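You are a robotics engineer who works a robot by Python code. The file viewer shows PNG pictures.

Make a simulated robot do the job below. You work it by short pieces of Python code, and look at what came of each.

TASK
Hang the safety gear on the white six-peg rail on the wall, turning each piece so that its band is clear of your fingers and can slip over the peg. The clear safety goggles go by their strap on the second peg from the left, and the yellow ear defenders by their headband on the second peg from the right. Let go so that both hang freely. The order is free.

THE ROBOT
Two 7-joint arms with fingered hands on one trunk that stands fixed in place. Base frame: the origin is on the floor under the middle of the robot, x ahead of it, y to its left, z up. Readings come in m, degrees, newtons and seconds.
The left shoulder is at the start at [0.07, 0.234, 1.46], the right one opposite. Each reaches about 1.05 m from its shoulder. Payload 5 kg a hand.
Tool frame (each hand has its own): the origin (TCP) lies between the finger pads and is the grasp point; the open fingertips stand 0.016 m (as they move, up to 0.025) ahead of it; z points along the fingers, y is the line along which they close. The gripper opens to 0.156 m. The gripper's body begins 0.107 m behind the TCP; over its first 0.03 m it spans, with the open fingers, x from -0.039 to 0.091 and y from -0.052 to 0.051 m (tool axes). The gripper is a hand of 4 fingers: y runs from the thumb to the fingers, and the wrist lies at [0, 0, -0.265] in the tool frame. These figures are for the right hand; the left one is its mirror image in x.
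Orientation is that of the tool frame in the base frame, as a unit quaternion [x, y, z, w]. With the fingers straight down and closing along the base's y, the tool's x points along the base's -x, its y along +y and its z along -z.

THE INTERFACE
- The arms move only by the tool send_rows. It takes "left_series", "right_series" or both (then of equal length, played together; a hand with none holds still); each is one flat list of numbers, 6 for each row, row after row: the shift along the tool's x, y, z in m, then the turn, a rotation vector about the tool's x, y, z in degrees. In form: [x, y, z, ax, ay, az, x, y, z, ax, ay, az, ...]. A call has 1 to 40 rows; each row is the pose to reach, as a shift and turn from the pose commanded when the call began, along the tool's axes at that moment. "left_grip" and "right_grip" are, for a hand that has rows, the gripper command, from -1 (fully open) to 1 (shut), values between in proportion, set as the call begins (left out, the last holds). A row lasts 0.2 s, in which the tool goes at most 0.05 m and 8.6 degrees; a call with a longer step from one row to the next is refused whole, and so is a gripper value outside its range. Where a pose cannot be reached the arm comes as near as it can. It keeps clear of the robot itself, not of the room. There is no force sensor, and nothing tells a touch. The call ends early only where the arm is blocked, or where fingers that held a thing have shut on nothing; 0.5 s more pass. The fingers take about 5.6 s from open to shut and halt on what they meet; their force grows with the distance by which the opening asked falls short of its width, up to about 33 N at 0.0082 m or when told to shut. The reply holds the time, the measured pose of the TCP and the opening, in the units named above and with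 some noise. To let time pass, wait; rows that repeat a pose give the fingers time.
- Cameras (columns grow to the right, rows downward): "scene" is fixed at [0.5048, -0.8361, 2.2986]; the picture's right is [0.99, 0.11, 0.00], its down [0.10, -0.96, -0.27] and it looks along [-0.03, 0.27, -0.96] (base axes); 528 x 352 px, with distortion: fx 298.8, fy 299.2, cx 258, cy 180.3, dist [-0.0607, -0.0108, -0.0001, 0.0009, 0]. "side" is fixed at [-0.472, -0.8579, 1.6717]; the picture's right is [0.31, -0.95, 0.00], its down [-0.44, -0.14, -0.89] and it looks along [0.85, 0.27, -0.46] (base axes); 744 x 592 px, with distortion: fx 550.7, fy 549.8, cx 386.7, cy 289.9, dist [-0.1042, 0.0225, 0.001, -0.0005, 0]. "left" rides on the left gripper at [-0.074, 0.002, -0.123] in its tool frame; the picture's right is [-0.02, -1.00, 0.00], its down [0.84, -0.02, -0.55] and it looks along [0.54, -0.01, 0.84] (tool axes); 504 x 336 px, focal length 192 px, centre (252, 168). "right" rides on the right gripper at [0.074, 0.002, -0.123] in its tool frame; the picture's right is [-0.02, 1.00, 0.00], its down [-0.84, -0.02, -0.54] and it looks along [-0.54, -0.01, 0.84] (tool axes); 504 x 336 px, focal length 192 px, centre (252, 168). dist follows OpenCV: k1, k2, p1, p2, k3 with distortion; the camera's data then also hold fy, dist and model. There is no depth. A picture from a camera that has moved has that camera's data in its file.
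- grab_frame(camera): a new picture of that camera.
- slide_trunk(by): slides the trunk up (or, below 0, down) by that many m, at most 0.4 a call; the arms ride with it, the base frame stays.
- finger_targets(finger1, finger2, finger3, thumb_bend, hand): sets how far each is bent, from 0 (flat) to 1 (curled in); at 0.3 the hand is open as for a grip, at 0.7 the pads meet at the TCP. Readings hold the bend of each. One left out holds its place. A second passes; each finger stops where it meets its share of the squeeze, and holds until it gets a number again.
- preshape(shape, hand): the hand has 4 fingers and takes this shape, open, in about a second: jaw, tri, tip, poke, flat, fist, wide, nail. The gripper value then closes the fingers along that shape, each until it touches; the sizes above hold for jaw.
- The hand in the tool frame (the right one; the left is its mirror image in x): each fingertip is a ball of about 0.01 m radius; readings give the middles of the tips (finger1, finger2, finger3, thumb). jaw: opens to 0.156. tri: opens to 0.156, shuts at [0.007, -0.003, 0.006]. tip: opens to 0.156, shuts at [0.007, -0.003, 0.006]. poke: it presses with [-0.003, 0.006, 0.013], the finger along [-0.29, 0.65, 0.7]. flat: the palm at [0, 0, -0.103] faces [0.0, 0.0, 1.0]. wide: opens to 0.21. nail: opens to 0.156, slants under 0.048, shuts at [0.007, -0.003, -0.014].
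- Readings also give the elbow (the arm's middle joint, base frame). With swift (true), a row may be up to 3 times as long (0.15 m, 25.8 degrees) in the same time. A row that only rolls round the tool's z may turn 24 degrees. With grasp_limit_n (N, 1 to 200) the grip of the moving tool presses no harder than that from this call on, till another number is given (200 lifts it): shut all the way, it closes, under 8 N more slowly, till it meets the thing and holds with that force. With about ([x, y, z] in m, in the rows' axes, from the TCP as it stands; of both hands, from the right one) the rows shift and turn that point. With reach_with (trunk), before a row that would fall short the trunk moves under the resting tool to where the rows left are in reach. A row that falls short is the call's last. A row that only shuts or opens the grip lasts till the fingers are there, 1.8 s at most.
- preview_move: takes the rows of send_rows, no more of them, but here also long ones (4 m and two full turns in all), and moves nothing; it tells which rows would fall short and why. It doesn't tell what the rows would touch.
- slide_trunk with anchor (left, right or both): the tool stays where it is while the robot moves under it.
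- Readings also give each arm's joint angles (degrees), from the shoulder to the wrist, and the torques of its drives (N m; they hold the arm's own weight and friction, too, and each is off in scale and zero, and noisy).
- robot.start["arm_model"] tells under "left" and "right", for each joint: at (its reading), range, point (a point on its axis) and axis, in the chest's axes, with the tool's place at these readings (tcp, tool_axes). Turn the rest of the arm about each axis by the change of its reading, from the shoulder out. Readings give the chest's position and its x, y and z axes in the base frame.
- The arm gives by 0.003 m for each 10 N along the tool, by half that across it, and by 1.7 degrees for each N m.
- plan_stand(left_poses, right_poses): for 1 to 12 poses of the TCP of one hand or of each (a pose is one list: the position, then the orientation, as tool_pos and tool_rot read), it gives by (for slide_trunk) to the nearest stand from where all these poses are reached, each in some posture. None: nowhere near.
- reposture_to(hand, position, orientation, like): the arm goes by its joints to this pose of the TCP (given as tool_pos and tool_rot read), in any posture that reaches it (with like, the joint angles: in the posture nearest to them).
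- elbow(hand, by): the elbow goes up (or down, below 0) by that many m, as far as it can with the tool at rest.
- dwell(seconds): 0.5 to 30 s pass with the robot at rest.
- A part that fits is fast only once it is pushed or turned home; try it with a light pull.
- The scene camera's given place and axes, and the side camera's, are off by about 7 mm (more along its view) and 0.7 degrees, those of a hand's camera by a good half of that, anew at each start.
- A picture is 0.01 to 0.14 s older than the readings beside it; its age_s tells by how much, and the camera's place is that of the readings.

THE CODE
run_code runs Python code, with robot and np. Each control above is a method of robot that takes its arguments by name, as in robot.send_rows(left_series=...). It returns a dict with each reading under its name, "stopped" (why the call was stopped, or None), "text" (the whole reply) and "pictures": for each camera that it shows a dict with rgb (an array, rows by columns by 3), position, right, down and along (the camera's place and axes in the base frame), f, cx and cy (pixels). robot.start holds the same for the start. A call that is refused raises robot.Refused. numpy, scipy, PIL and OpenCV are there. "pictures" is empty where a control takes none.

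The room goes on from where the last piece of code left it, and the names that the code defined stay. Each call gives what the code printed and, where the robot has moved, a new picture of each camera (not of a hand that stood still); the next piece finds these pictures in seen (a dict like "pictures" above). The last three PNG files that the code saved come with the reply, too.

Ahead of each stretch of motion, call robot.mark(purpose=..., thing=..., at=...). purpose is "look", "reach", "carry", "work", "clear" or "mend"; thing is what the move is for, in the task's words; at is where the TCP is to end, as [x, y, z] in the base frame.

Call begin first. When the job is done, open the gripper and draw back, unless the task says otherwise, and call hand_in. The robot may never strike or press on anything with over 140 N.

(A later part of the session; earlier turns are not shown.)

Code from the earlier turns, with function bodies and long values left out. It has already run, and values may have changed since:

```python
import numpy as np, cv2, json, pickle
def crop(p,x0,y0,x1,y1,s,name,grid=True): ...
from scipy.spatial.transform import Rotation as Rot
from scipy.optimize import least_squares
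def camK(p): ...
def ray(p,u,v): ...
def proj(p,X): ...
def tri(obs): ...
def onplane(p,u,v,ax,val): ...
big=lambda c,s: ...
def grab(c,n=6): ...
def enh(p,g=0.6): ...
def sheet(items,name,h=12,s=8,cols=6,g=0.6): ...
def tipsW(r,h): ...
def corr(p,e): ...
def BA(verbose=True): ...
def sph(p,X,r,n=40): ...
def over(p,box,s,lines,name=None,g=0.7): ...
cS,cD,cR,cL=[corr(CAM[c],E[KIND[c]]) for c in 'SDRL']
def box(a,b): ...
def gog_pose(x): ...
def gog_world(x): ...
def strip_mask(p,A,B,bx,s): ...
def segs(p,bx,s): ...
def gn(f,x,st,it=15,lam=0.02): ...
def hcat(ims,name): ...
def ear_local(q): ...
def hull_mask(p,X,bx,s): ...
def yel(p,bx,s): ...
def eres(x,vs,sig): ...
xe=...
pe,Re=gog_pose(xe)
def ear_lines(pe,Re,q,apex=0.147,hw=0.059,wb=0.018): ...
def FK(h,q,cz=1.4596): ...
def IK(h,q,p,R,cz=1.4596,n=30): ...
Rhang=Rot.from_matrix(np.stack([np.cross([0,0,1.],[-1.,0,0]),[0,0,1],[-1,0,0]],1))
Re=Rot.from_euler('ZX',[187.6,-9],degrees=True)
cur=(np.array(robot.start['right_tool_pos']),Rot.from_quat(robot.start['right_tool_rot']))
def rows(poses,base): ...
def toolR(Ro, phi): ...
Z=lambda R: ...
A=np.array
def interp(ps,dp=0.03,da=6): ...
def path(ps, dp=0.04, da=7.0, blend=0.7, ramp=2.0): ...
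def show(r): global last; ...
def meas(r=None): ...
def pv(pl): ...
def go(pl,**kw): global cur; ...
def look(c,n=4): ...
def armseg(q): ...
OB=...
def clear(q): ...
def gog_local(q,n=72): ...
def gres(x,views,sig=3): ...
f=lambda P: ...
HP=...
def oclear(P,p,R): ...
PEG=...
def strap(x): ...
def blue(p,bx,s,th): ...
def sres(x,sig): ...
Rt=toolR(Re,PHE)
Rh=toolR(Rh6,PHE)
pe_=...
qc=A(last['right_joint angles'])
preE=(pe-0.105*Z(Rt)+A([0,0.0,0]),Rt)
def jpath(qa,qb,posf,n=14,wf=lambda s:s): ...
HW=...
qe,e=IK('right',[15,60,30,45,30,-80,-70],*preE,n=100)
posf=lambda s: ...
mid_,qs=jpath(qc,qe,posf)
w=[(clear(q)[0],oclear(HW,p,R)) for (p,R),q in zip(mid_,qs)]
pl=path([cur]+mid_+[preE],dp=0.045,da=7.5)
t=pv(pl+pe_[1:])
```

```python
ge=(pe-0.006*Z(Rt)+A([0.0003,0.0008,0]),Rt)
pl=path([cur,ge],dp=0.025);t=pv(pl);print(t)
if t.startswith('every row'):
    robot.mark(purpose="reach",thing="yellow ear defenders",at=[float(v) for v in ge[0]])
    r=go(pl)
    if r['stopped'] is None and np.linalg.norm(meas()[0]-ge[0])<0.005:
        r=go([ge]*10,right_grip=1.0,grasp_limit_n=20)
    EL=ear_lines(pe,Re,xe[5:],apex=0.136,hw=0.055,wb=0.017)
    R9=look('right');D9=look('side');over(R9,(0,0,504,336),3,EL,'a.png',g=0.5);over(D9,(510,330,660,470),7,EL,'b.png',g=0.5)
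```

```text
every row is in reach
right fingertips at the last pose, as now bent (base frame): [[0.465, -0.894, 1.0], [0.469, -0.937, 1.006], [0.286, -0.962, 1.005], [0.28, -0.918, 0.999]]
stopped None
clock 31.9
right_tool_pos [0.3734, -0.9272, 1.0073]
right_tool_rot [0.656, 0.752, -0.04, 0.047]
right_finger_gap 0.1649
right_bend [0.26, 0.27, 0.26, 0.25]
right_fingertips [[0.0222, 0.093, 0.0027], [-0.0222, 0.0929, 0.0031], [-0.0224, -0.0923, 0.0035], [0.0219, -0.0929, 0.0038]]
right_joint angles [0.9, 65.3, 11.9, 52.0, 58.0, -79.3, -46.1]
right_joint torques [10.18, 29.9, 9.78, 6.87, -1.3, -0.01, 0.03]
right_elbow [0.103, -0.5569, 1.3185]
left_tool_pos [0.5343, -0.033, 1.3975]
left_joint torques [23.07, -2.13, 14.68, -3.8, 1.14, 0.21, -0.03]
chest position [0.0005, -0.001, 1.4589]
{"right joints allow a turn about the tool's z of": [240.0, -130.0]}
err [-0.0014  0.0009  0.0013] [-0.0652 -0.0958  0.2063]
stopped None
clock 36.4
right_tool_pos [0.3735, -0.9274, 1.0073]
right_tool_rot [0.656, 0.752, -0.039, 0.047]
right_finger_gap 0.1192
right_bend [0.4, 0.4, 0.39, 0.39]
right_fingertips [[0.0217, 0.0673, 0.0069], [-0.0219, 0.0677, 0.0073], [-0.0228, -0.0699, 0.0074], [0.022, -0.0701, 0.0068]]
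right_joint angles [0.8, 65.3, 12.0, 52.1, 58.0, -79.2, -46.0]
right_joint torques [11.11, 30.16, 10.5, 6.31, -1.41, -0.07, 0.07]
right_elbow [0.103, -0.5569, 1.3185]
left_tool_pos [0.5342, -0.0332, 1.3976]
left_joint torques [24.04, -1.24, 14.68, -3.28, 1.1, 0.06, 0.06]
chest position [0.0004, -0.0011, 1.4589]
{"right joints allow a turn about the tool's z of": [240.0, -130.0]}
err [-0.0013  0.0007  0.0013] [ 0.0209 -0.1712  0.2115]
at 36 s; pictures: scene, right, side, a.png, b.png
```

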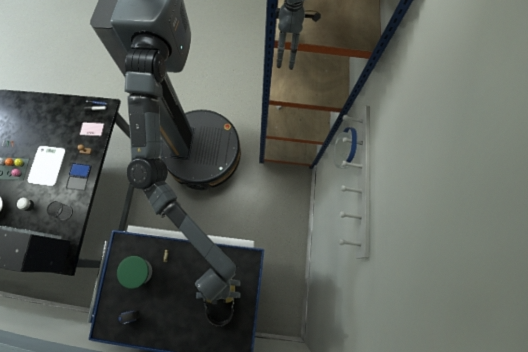

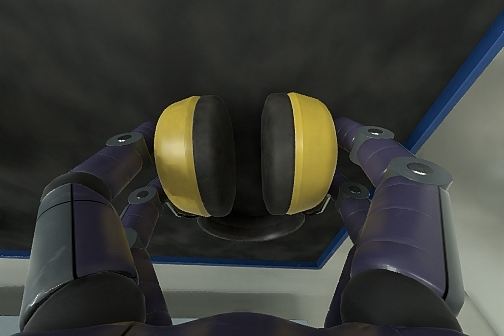

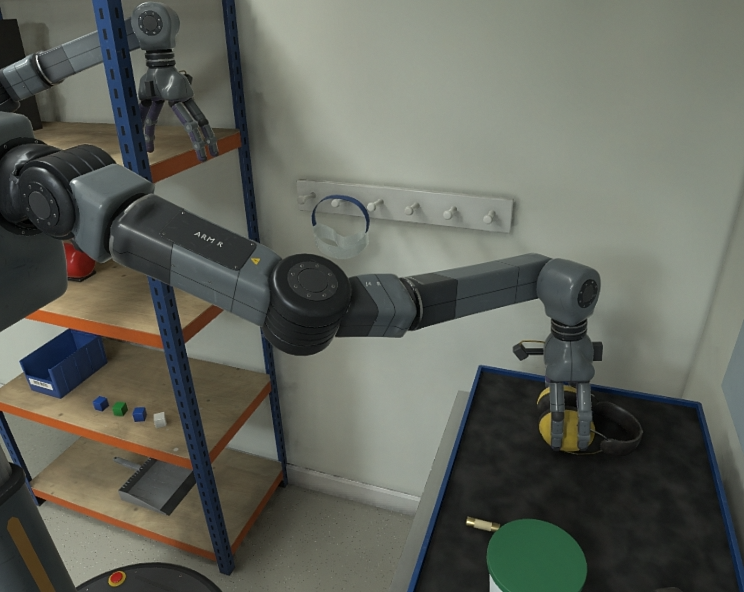

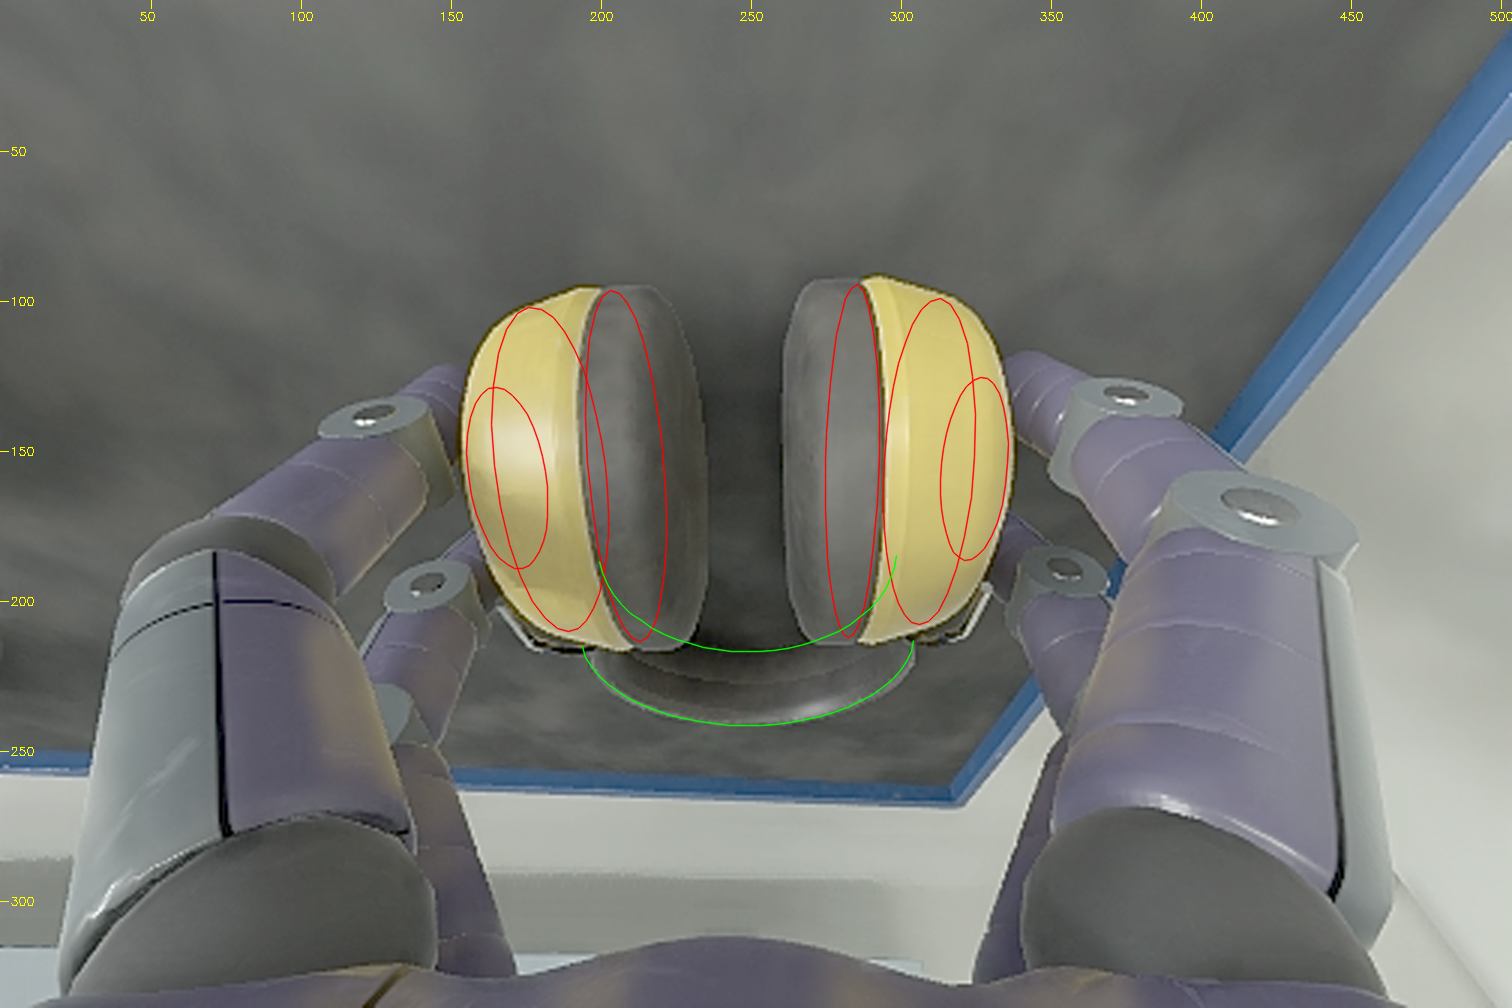

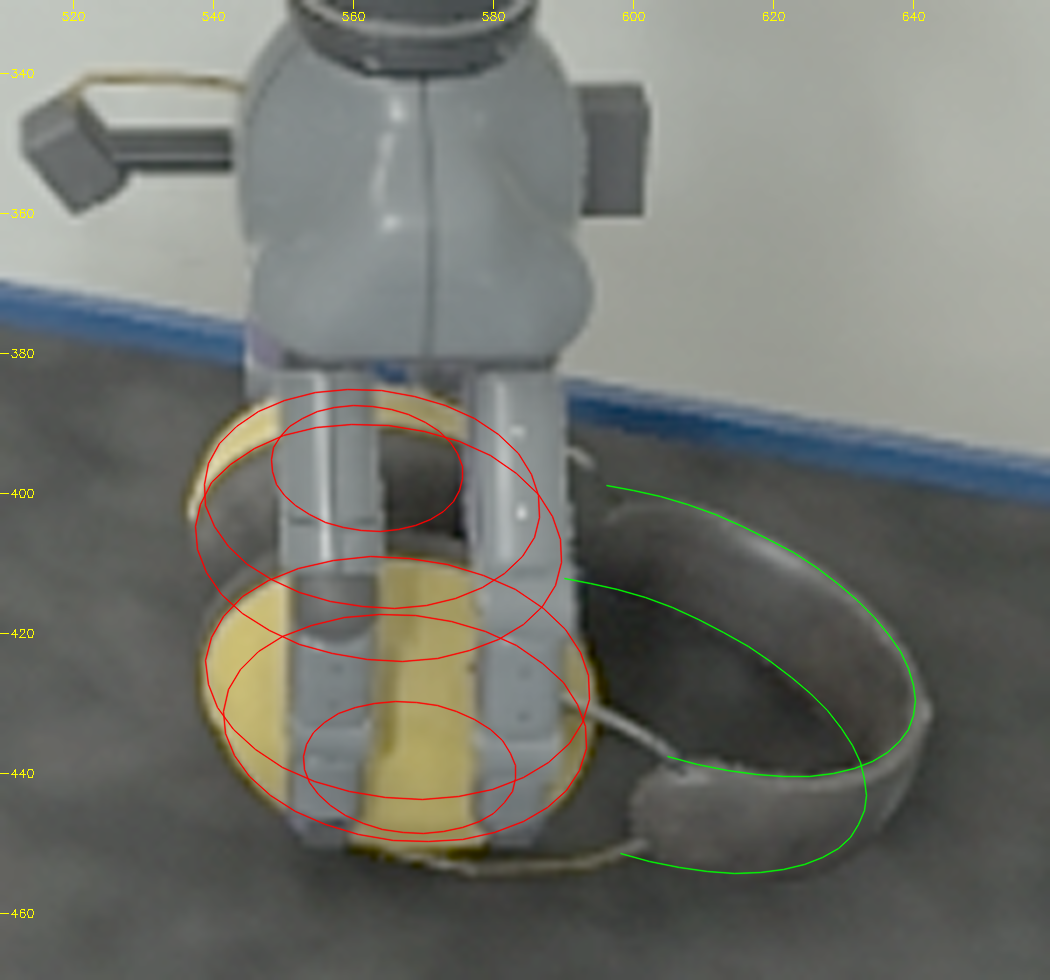

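```python
pm,Rm=meas()
ELt=[Rm.inv().apply((l[0] if isinstance(l,tuple) else l)-pm) for l in EL];EP=np.vstack(ELt)
eap=Rm.inv().apply(pe+Re.apply([0,0.136,0])-pm);print(eap,Rh.apply(eap),Rh.apply(EP).min(0),Rh.apply(EP).max(0))
up=(cur[0]+A([0.003,0.008,0.06]),Rt)
pl=path([cur,up],dp=0.02);t=pv(pl);print(t)
robot.mark(purpose="carry",thing="yellow ear defenders",at=[0.826,-0.6,1.078])
r=go(pl)
R10=look('right');pm,Rm=meas();over(R10,(100,60,400,280),4,[pm+Rm.apply(l) for l in ELt],'a.png',g=0.5)
qc=A(last['right_joint angles']);preH=(A([0.725,-0.6005,1.107]),Rh)
tail=[(A([0.826,-0.6,1.105]),Rh),(A([0.826,-0.6,1.075]),Rh),(A([0.68,-0.6,1.06]),Rh)]
cands=[]
for seed in([10,30,10,70,20,50,-80],[10,50,-10,70,50,50,-70]):
    qh,e=IK('right',seed,*preH,n=100);print(qh.round(),e)
    posf=lambda s:cur[0]+(preH[0]-cur[0])*s+A([0.03,-0.04,0])*np.sin(np.pi*s)+A([0,0,0.04])*np.sin(np.pi*s**0.7)
    mid_,qs=jpath(qc,qh,posf)
    w=[(clear(q)[0],oclear(HP,p,R),oclear(EP,p,R)) for (p,R),q in zip(mid_,qs) if not OB.pop('ear',None)];print([min(x) for x in zip(*w)],A(qs)[:,3].round())
    pl=path([cur]+mid_+[preH],dp=0.035,da=6.5);print(len(pl),pv(pl+tail));cands.append(pl)
pl=path([cur,preH],dp=0.035,da=6.5);print(len(pl),pv(pl+tail));cands.append(pl)
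q=qc.copy()
for p,R in pl: q,e=IK('right',q,p,R);print(q.round(),clear(q)[0],oclear(HP,p,R),oclear(EP,p,R))
```

```text
[-0.1321  0.0002  0.045 ] [0.0189 0.0002 0.1383] [-0.0328 -0.0599 -0.0464] [0.0469 0.0614 0.1397]
every row is in reach
right fingertips at the last pose, as now bent (base frame): [[0.443, -0.889, 1.057], [0.449, -0.933, 1.062], [0.312, -0.951, 1.062], [0.306, -0.908, 1.056]]
stopped None
clock 38.1
right_tool_pos [0.3775, -0.9194, 1.0657]
right_tool_rot [0.656, 0.752, -0.04, 0.048]
right_finger_gap 0.1182
right_bend [0.4, 0.41, 0.4, 0.41]
right_fingertips [[0.0217, 0.0673, 0.0069], [-0.0225, 0.067, 0.0074], [-0.0215, -0.0688, 0.0074], [0.0228, -0.07, 0.0067]]
right_joint angles [-6.7, 66.8, 22.5, 60.6, 57.6, -86.1, -43.2]
right_joint torques [11.49, 30.76, 11.2, 7.15, -1.36, 0.11, -0.08]
right_elbow [0.0867, -0.5631, 1.3281]
left_tool_pos [0.5344, -0.0353, 1.3975]
left_joint torques [24.49, -0.5, 14.41, -3.38, 1.09, 0.18, -0.01]
chest position [0.0003, -0.0013, 1.4578]
{"right joints allow a turn about the tool's z of": [240.0, -130.0]}
err [-0.0003  0.0007 -0.0003] [-0.1406 -0.1819  0.2109]
[ -4.  37.   1.  74.  17.  29. -69.] 1.0365424816481566e-06
[(0.099, 'hand', 'cab'), (0.086, 'cab'), (0.044, 'pegs')] [77. 85. 91. 94. 96. 97. 97. 96. 94. 92. 89. 85. 80.]
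25 every row is in reach
right fingertips at the last pose, as now bent (base frame): [[0.692, -0.531, 1.04], [0.683, -0.532, 1.083], [0.683, -0.668, 1.083], [0.692, -0.669, 1.039]]
[ -5.  49. -11.  79.  48.  32. -87.] 4.0503352775471116e-05
[(0.1, 'motor', 'cab'), (0.067, 'cab'), (0.038, 'pegs')] [76. 84. 89. 92. 94. 95. 96. 95. 94. 93. 91. 87. 84.]
26 every row is in reach
right fingertips at the last pose, as now bent (base frame): [[0.692, -0.531, 1.04], [0.683, -0.532, 1.083], [0.683, -0.668, 1.083], [0.692, -0.669, 1.039]]
21 every row is in reach
right fingertips at the last pose, as now bent (base frame): [[0.692, -0.531, 1.04], [0.683, -0.532, 1.083], [0.683, -0.668, 1.083], [0.692, -0.669, 1.039]]
[ -8.  66.  24.  63.  57. -86. -43.] (0.18, 'hand', 'cab') (0.075, 'cab') (0.049, 'cab')
[-14.  62.  30.  70.  54. -84. -42.] (0.18, 'hand', 'cab') (0.07, 'cab') (0.05, 'cab')
[-18.  58.  35.  78.  50. -81. -42.] (0.179, 'hand', 'cab') (0.065, 'cab') (0.051, 'cab')
[-21.  54.  37.  85.  47. -77. -42.] (0.177, 'hand', 'cab') (0.061, 'cab') (0.052, 'cab')
[-22.  51.  38.  90.  44. -73. -43.] (0.174, 'hand', 'cab') (0.057, 'cab') (0.053, 'cab')
[-24.  47.  38.  94.  41. -68. -43.] (0.17, 'hand', 'cab') (0.054, 'cab') (0.054, 'cab')
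[-25.  45.  38.  98.  38. -62. -44.] (0.165, 'hand', 'cab') (0.052, 'cab') (0.055, 'cab')
[-26.  42.  36. 101.  35. -56. -45.] (0.158, 'hand', 'cab') (0.051, 'cab') (0.056, 'cab')
[-26.  40.  35. 102.  32. -50. -46.] (0.151, 'hand', 'cab') (0.05, 'cab') (0.058, 'cab')
[-26.  37.  33. 103.  29. -44. -48.] (0.144, 'hand', 'cab') (0.051, 'cab') (0.059, 'cab')
[-25.  35.  31. 104.  26. -37. -50.] (0.137, 'hand', 'cab') (0.052, 'cab') (0.061, 'cab')
[-25.  34.  29. 103.  24. -31. -52.] (0.13, 'hand', 'cab') (0.055, 'cab') (0.066, 'cab')
[-23.  32.  27. 102.  22. -24. -54.] (0.125, 'hand', 'cab') (0.062, 'cab') (0.075, 'cab')
[-22.  32.  24. 100.  21. -17. -57.] (0.12, 'hand', 'cab') (0.074, 'cab') (0.087, 'cab')
[-20.  31.  21.  97.  20.  -9. -60.] (0.116, 'hand', 'cab') (0.084, 'cab') (0.088, 'pegs')
[-19.  32.  18.  94.  20.  -2. -62.] (0.113, 'hand', 'cab') (0.092, 'cab') (0.077, 'pegs')
[-16.  33.  15.  90.  19.   6. -65.] (0.11, 'hand', 'cab') (0.104, 'cab') (0.066, 'pegs')
[-13.  34.  11.  86.  19.  14. -67.] (0.109, 'hand', 'cab') (0.096, 'pegs') (0.057, 'pegs')
[ -9.  36.   6.  80.  19.  21. -68.] (0.097, 'motor', 'cab') (0.088, 'pegs') (0.049, 'pegs')
[ -6.  37.   2.  76.  18.  27. -69.] (0.088, 'motor', 'cab') (0.083, 'pegs') (0.043, 'pegs')
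[ -4.  37.   0.  74.  18.  29. -70.] (0.085, 'motor', 'cab') (0.081, 'pegs') (0.041, 'pegs')
at 38 s; pictures: scene, right, side, a.png
```

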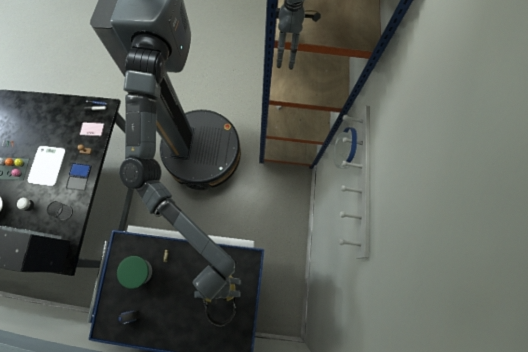

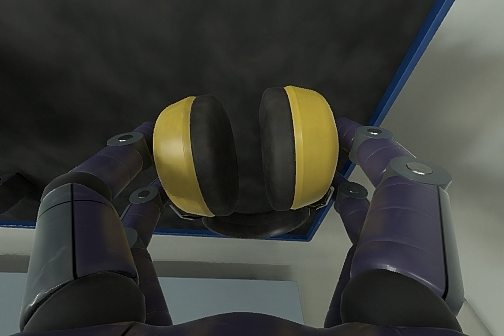

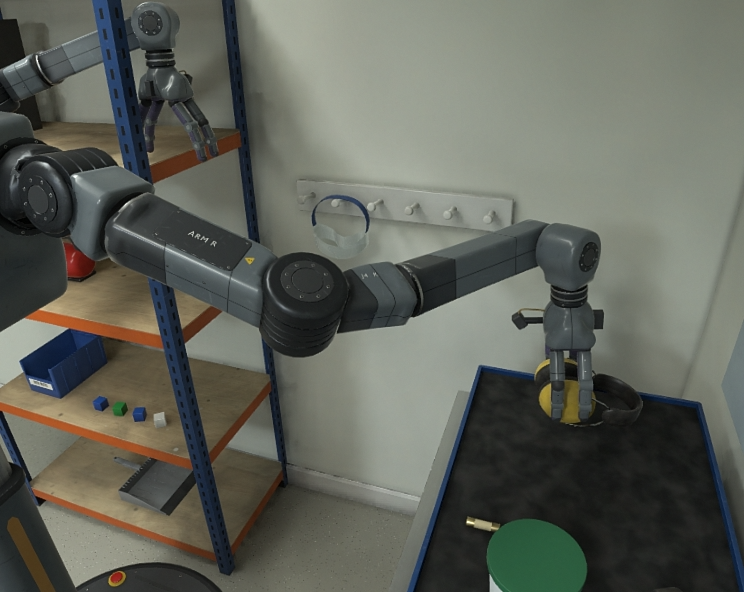

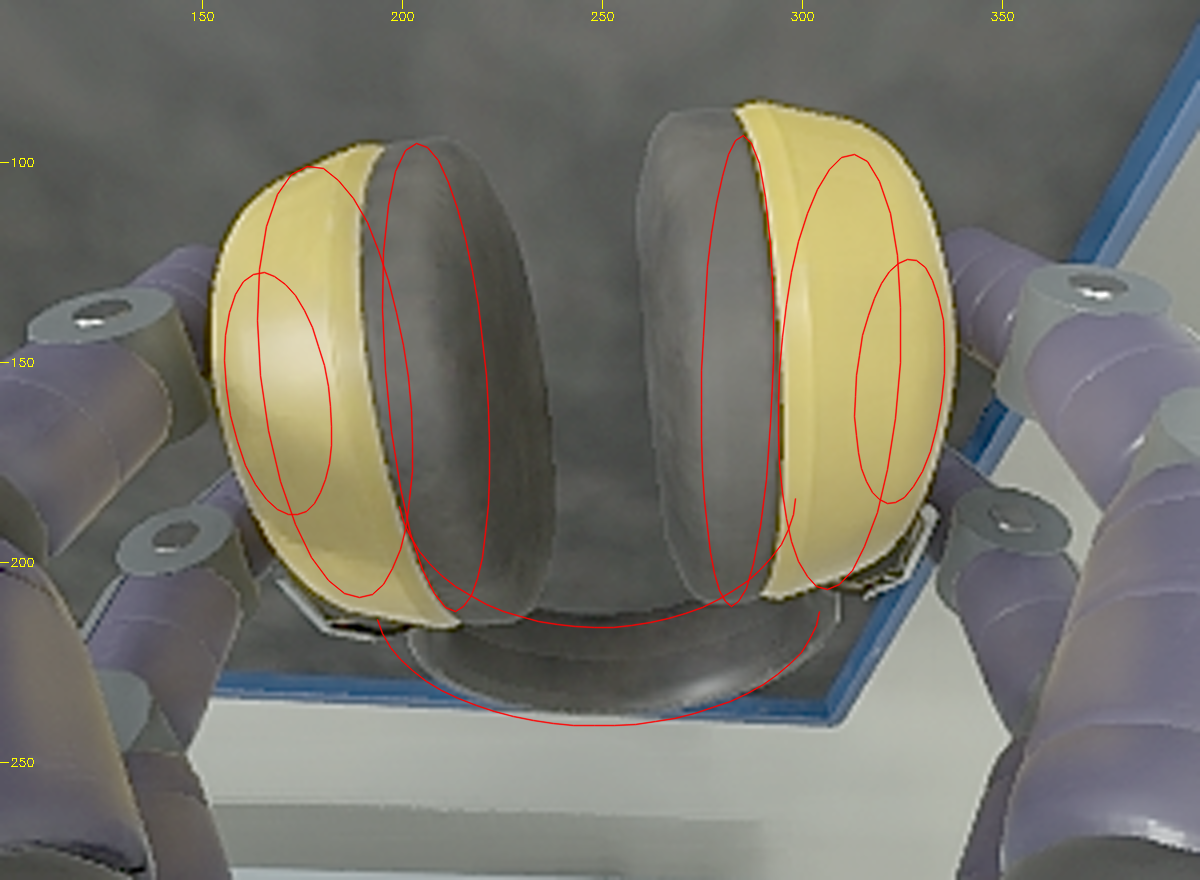

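```python
def cups(p):
    im=p['rgb'].astype(int);m=((im[...,0]-im[...,2])>30)&(im[...,1]>0.7*im[...,0]);m[:,:120]=0;m[:,380:]=0;o=[]
    for sl in(slice(0,248),slice(248,504)):
        mm=np.zeros_like(m);mm[:,sl]=m[:,sl];y,x=np.nonzero(mm);o+=[x.mean(),y.mean(),len(x)]
    return np.round(o,1)
print('gripped',cups(R9));print('end of lift',cups(r['pictures']['right']) if 'right' in r['pictures'] else None);print('after',cups(R10),cups(seen['right']))
r=robot.dwell(seconds=1.0);show(r)
R11=look('right');print('dwell',cups(R11))
```

```text
gripped [ 178.   155.7 4021.   311.7  151.3 4417. ]
end of lift None
after [ 177.4  157.3 3968.   312.   143.8 4595. ] [ 177.4  157.2 3960.   312.   143.8 4581. ]
stopped None
clock 39.1
right_tool_pos [0.3775, -0.9195, 1.0656]
right_tool_rot [0.656, 0.752, -0.039, 0.047]
right_finger_gap 0.1182
right_bend [0.4, 0.41, 0.4, 0.41]
right_fingertips [[0.0217, 0.0673, 0.0069], [-0.0225, 0.067, 0.0074], [-0.0215, -0.0688, 0.0074], [0.0217, -0.0704, 0.0071]]
right_joint angles [-6.7, 66.8, 22.5, 60.6, 57.6, -86.1, -43.2]
right_joint torques [11.25, 31.03, 12.59, 6.84, -1.38, -0.12, 0.04]
right_elbow [0.0861, -0.5596, 1.3305]
left_tool_pos [0.5344, -0.0352, 1.3975]
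left_joint torques [23.51, -1.43, 14.02, -4.39, 1.04, 0.2, 0.0]
chest position [0.0003, -0.0013, 1.4578]
dwell [ 177.4  157.3 3971.   311.9  143.8 4599. ]
at 39 s; pictures: scene, side
```

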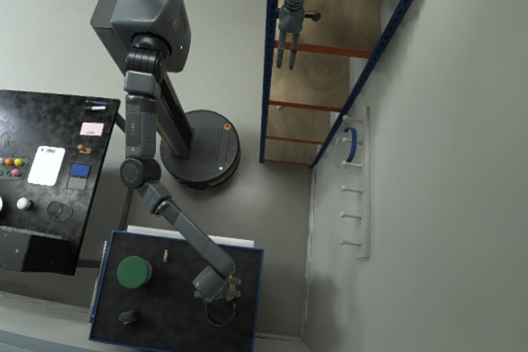

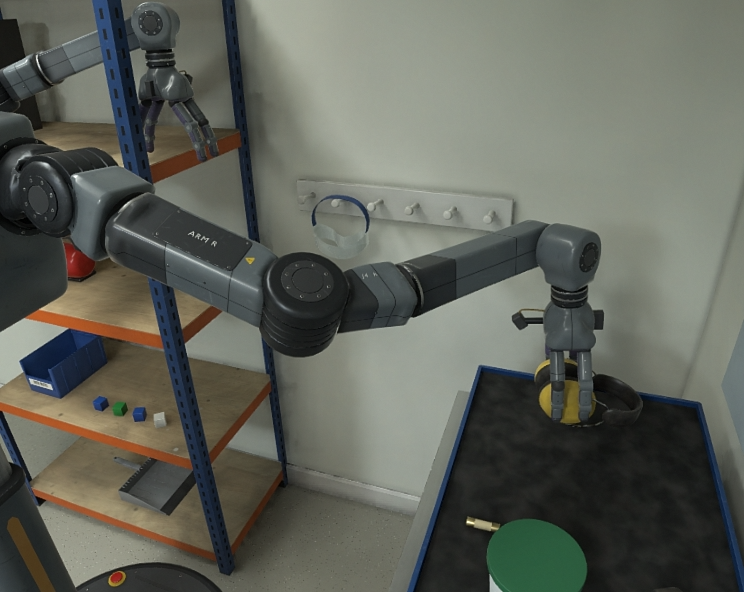

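```python
RhE=Rot.from_euler('x',4,degrees=True)*Rot.from_euler('y',-1,degrees=True)*Rh
preH=(A([0.725,-0.6005,1.108]),RhE)
tail=[(A([0.826,-0.6,1.105]),RhE),(A([0.826,-0.6,1.075]),RhE),(A([0.68,-0.6,1.06]),RhE)]
qh,e=IK('right',[10,30,10,70,20,50,-80],*preH,n=100)
posf=lambda s:cur[0]+(preH[0]-cur[0])*s+A([0.015,-0.03,0])*np.sin(np.pi*s)+A([0,0,0.035])*np.sin(np.pi*s**0.7)
mid_,qs=jpath(qc,qh,posf)
w=[(clear(q)[0],oclear(HP,p,R),oclear(EP,p,R)) for (p,R),q in zip(mid_,qs)];print([min(x) for x in zip(*w)])
pl=path([cur]+mid_+[preH],dp=0.035,da=6.5);t=pv(pl+tail);print(len(pl),t)
if t.startswith('every row') and min(min(x)[0] for x in zip(*w))>0.03:
    robot.mark(purpose="carry",thing="yellow ear defenders",at=[0.826,-0.6,1.078])
    r=go(pl)
    R12=look('right');S12=look('scene');D12=look('side');print(cups(R12))
    over(R12,(0,0,504,336),3,PEG,'a.png');hcat([over(S12,(290,180,375,255),8,PEG),over(D12,(400,180,510,300),6,PEG)],'b.png')
```

```text
[(0.099, 'hand', 'cab'), (0.063, 'cab'), (0.049, 'pegs')]
25 every row is in reach
right fingertips at the last pose, as now bent (base frame): [[0.692, -0.53, 1.045], [0.683, -0.534, 1.088], [0.683, -0.67, 1.078], [0.692, -0.668, 1.035]]
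stopped None
clock 44.7
right_tool_pos [0.7251, -0.5992, 1.1089]
right_tool_rot [0.026, 0.63, 0.023, 0.776]
right_finger_gap 0.1181
right_bend [0.4, 0.41, 0.4, 0.41]
right_fingertips [[0.0217, 0.0673, 0.0069], [-0.0225, 0.067, 0.0074], [-0.0215, -0.0688, 0.0074], [0.0217, -0.0704, 0.0071]]
right_joint angles [-5.6, 48.1, -9.8, 79.1, 47.4, 31.9, -84.0]
right_joint torques [14.44, 18.45, 12.87, 9.95, -1.22, 2.02, -0.03]
right_elbow [0.0797, -0.4895, 1.2175]
left_tool_pos [0.5341, -0.0349, 1.3976]
left_joint torques [23.9, -1.41, 14.58, -3.5, 1.07, 0.06, -0.01]
chest position [-0.0, -0.001, 1.4574]
{"right joints allow a turn about the tool's z of": [260.0, -140.0]}
err [0.0001 0.0013 0.0009] [-0.0257  0.137   0.1781]
[ 178.3  160.6 3685.   312.1  145.2 4262. ]
at 45 s; pictures: scene, right, side, a.png, b.png
```

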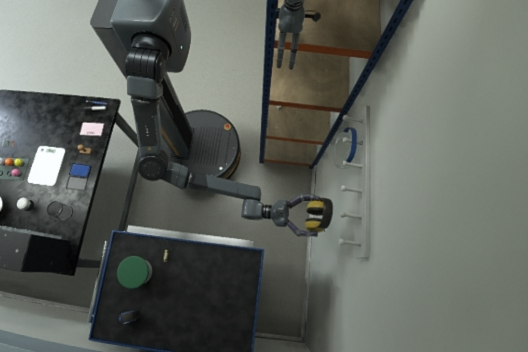

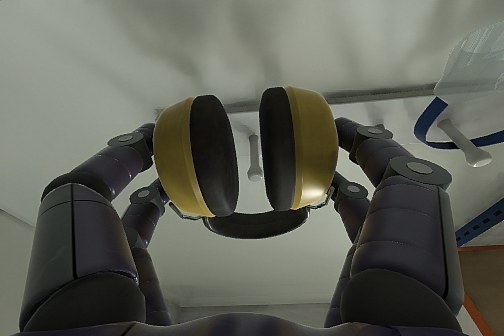

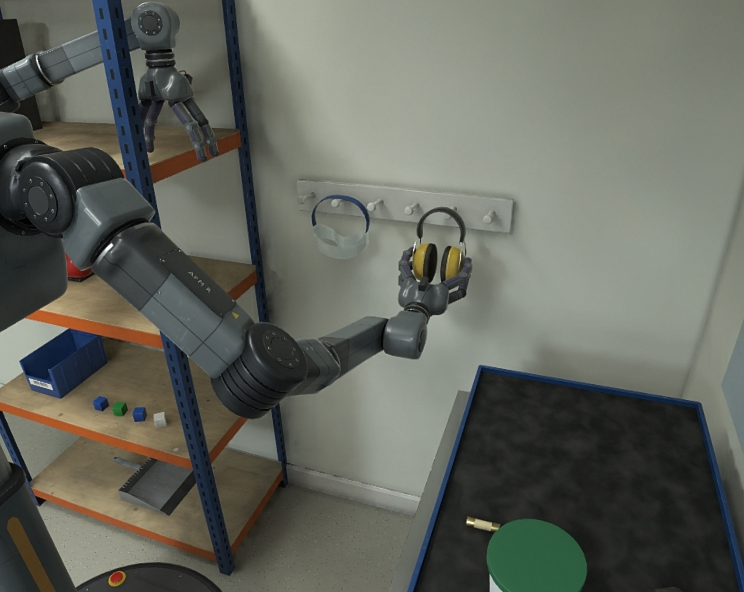

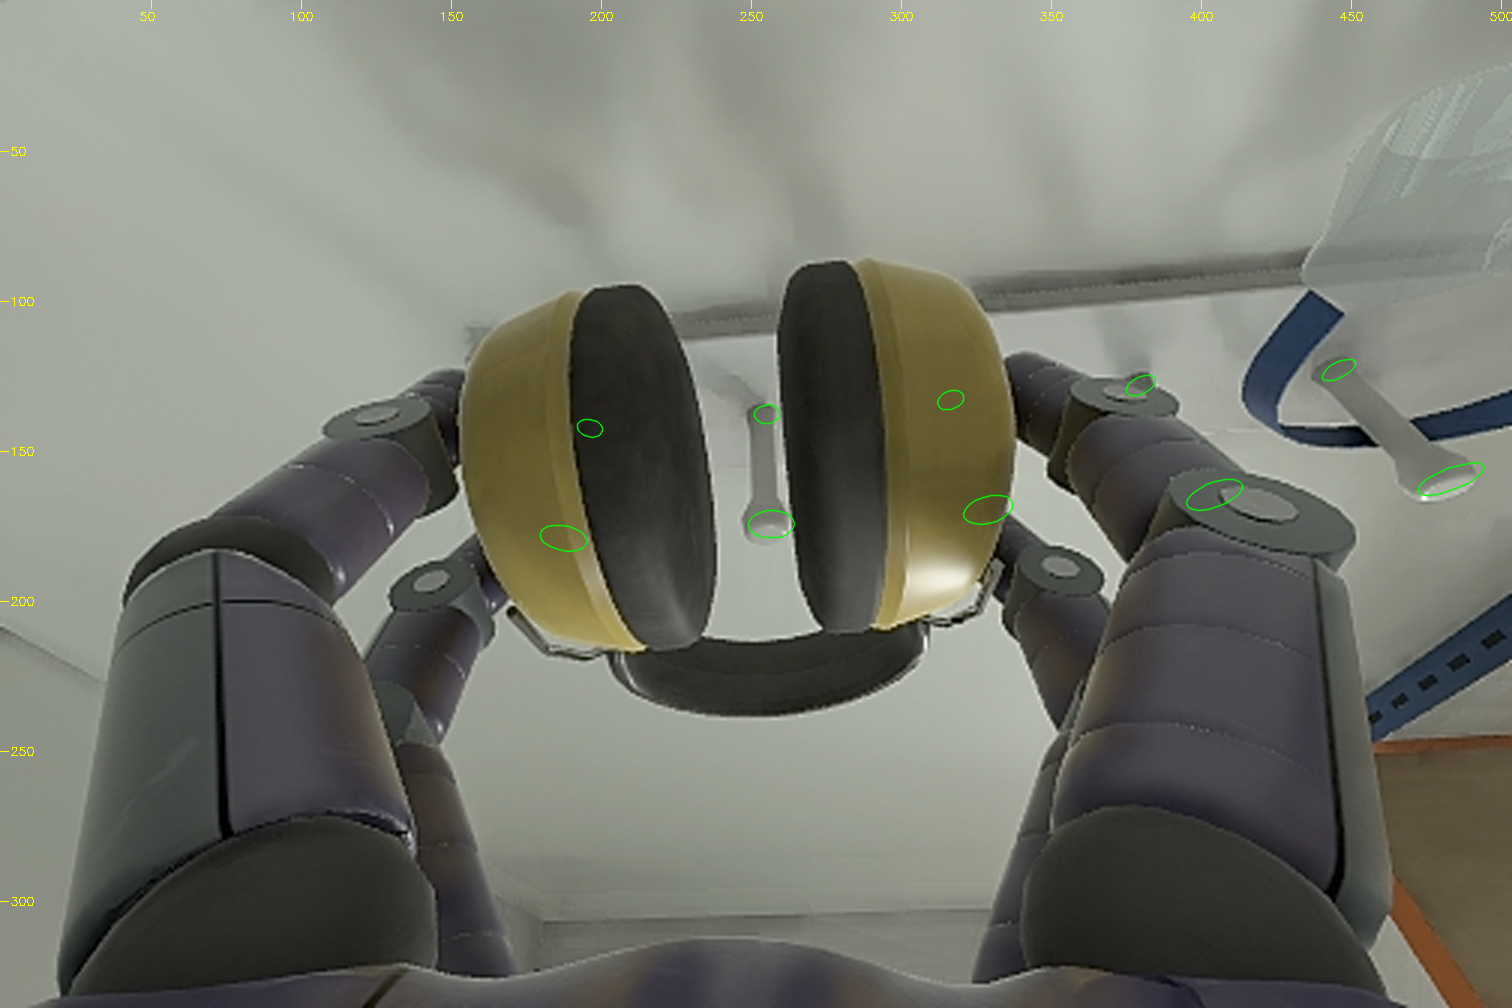

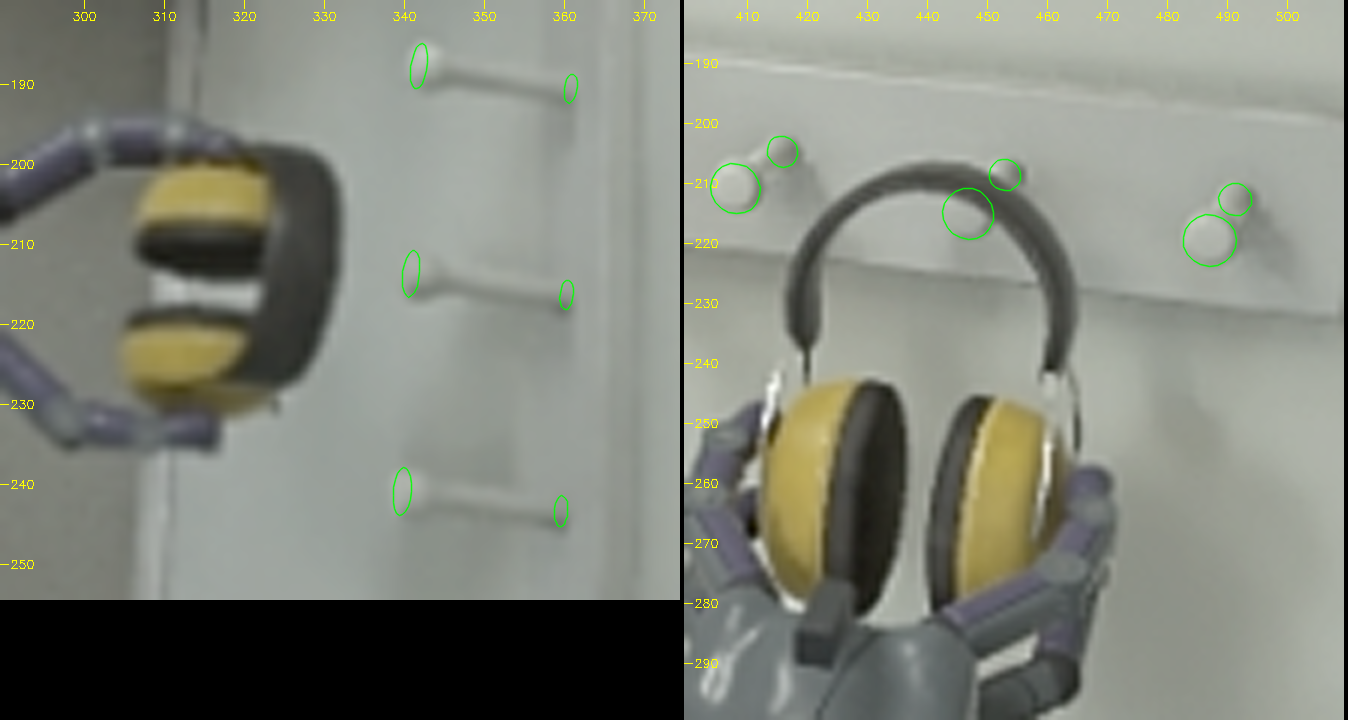

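```python
pm,Rm=meas()
print('tcp',pm)
print('near inner',tri([(D12,440.3,211.3),(R12,257,236.5)]))
print('near',tri([(D12,440.3,210.0),(R12,257,237.6),(S12,323.8,210.8)]))
print('far',tri([(D12,442.2,206.8),(R12,255,213),(S12,332.2,211.5)]))
Rb=Rot.from_euler('y',5.5,degrees=True)*Rhang
pb=pm+A([0.007,-0.001,0.0])
ELw=ear_lines(pb,Rb,xe[5:],apex=0.135,hw=0.053,wb=0.016)
hcat([over(S12,(295,185,350,245),9,ELw),over(D12,(400,195,485,290),6,ELw),over(R12,(140,70,350,250),3,ELw)],'a.png')
print(pb+Rb.apply([0,0.135,0.016]),pb+Rb.apply([0,0.135,-0.016]))
print('peg',tri([(R12,255.3,174),(cD,447.3,214.5),(S12,341.8,214.3)]),tri([(R12,254,137),(cD,453.4,208.8),(S12,360.1,217)]))
```

```text
tcp [ 0.7251 -0.5992  1.1089]
near inner (array([ 0.7292, -0.6017,  1.243 ]), [[1.0, 0.2], [1.8, 0.3]])
near (array([ 0.7306, -0.6026,  1.2463]), [[1.6, -0.0], [1.3, -0.7], [-0.4, -0.6]])
far (array([ 0.7629, -0.6016,  1.2425]), [[2.2, 0.4], [3.1, 0.3], [-0.1, -0.3]])
[ 0.7291 -0.6002  1.2448] [ 0.761  -0.6002  1.2417]
peg (array([ 0.807 , -0.6015,  1.2092]), [[0.3, -0.3], [0.4, -0.1], [-0.1, -0.1]]) (array([ 0.88  , -0.6017,  1.1991]), [[0.1, 0.3], [0.2, 0.3], [0.1, -0.2]])
at 45 s; pictures: a.png
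```

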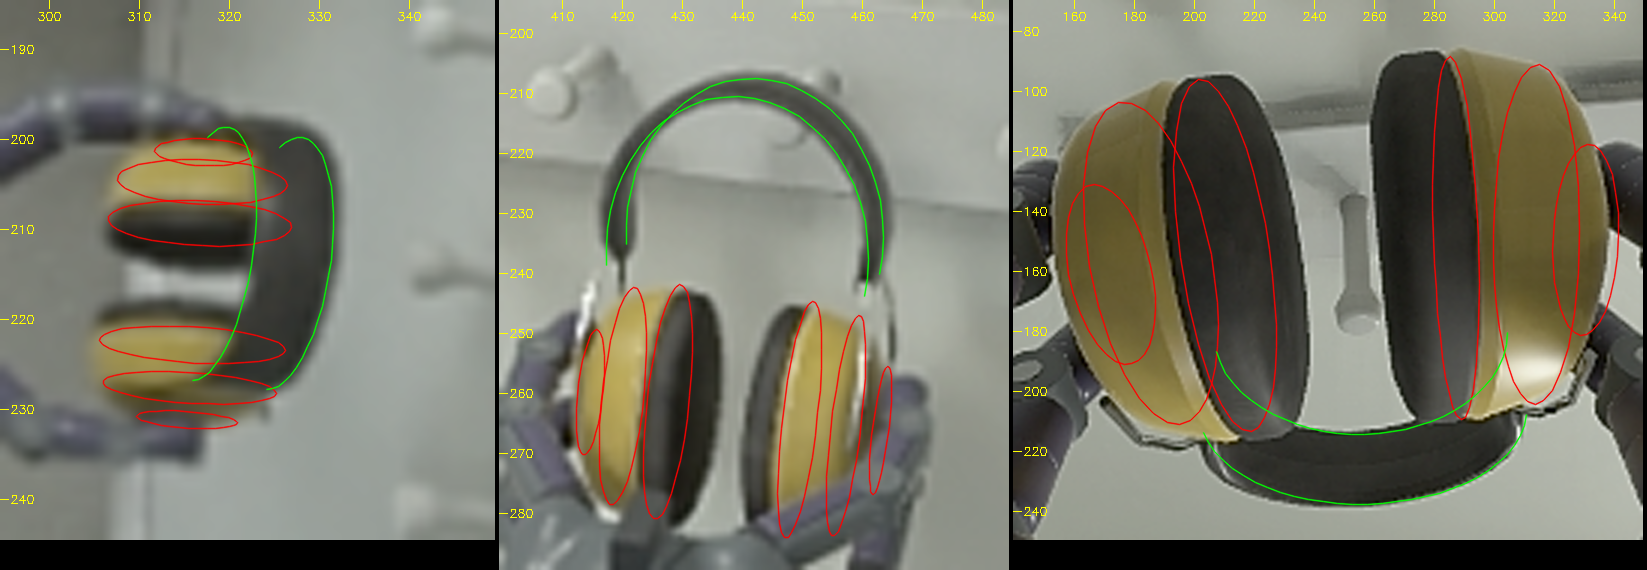

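```python
EWt=[Rm.inv().apply((l[0] if isinstance(l,tuple) else l)-pm) for l in ELw]
finE=(A([0.825,-0.6,1.0805]),RhE)
pl=path([cur,(A([0.825,-0.6,1.106]),RhE),finE],dp=0.017,blend=0.5)
t=pv(pl);print(len(pl),t)
if t.startswith('every row'):
    robot.mark(purpose="carry",thing="yellow ear defenders",at=[float(v) for v in finE[0]])
    r=go(pl)
    R13=look('right');S13=look('scene');D13=look('side');pm,Rm=meas();print(cups(R13))
    over(R13,(100,60,420,290),4,[],'a.png',g=0.6);hcat([over(S13,(310,180,380,255),8,[]),over(D13,(400,180,510,300),6,[])],'b.png')
```

```text
10 every row is in reach
right fingertips at the last pose, as now bent (base frame): [[0.837, -0.53, 1.065], [0.828, -0.534, 1.108], [0.828, -0.67, 1.099], [0.837, -0.668, 1.056]]
stopped None
clock 47.2
right_tool_pos [0.8248, -0.5984, 1.0827]
right_tool_rot [0.026, 0.63, 0.023, 0.776]
right_finger_gap 0.1181
right_bend [0.4, 0.41, 0.4, 0.41]
right_fingertips [[0.0217, 0.0673, 0.0069], [-0.0225, 0.067, 0.0074], [-0.0215, -0.0688, 0.0074], [0.0217, -0.0704, 0.0071]]
right_joint angles [23.0, 40.6, -30.6, 49.4, 40.1, 38.1, -74.8]
right_joint torques [21.44, 16.17, 9.88, 8.4, -0.75, 1.82, -0.03]
right_elbow [0.2057, -0.4473, 1.2143]
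left_tool_pos [0.5345, -0.0349, 1.3974]
left_joint torques [23.33, -1.8, 13.84, -4.38, 1.04, 0.14, -0.1]
chest position [0.0004, -0.0009, 1.4574]
{"right joints allow a turn about the tool's z of": [250.0, -110.0]}
err [-0.0002  0.0016  0.0022] [-0.0257  0.137   0.1781]
[ 178.2  160.5 3686.   312.   145.1 4296. ]
at 47 s; pictures: scene, right, side, a.png, b.png
```

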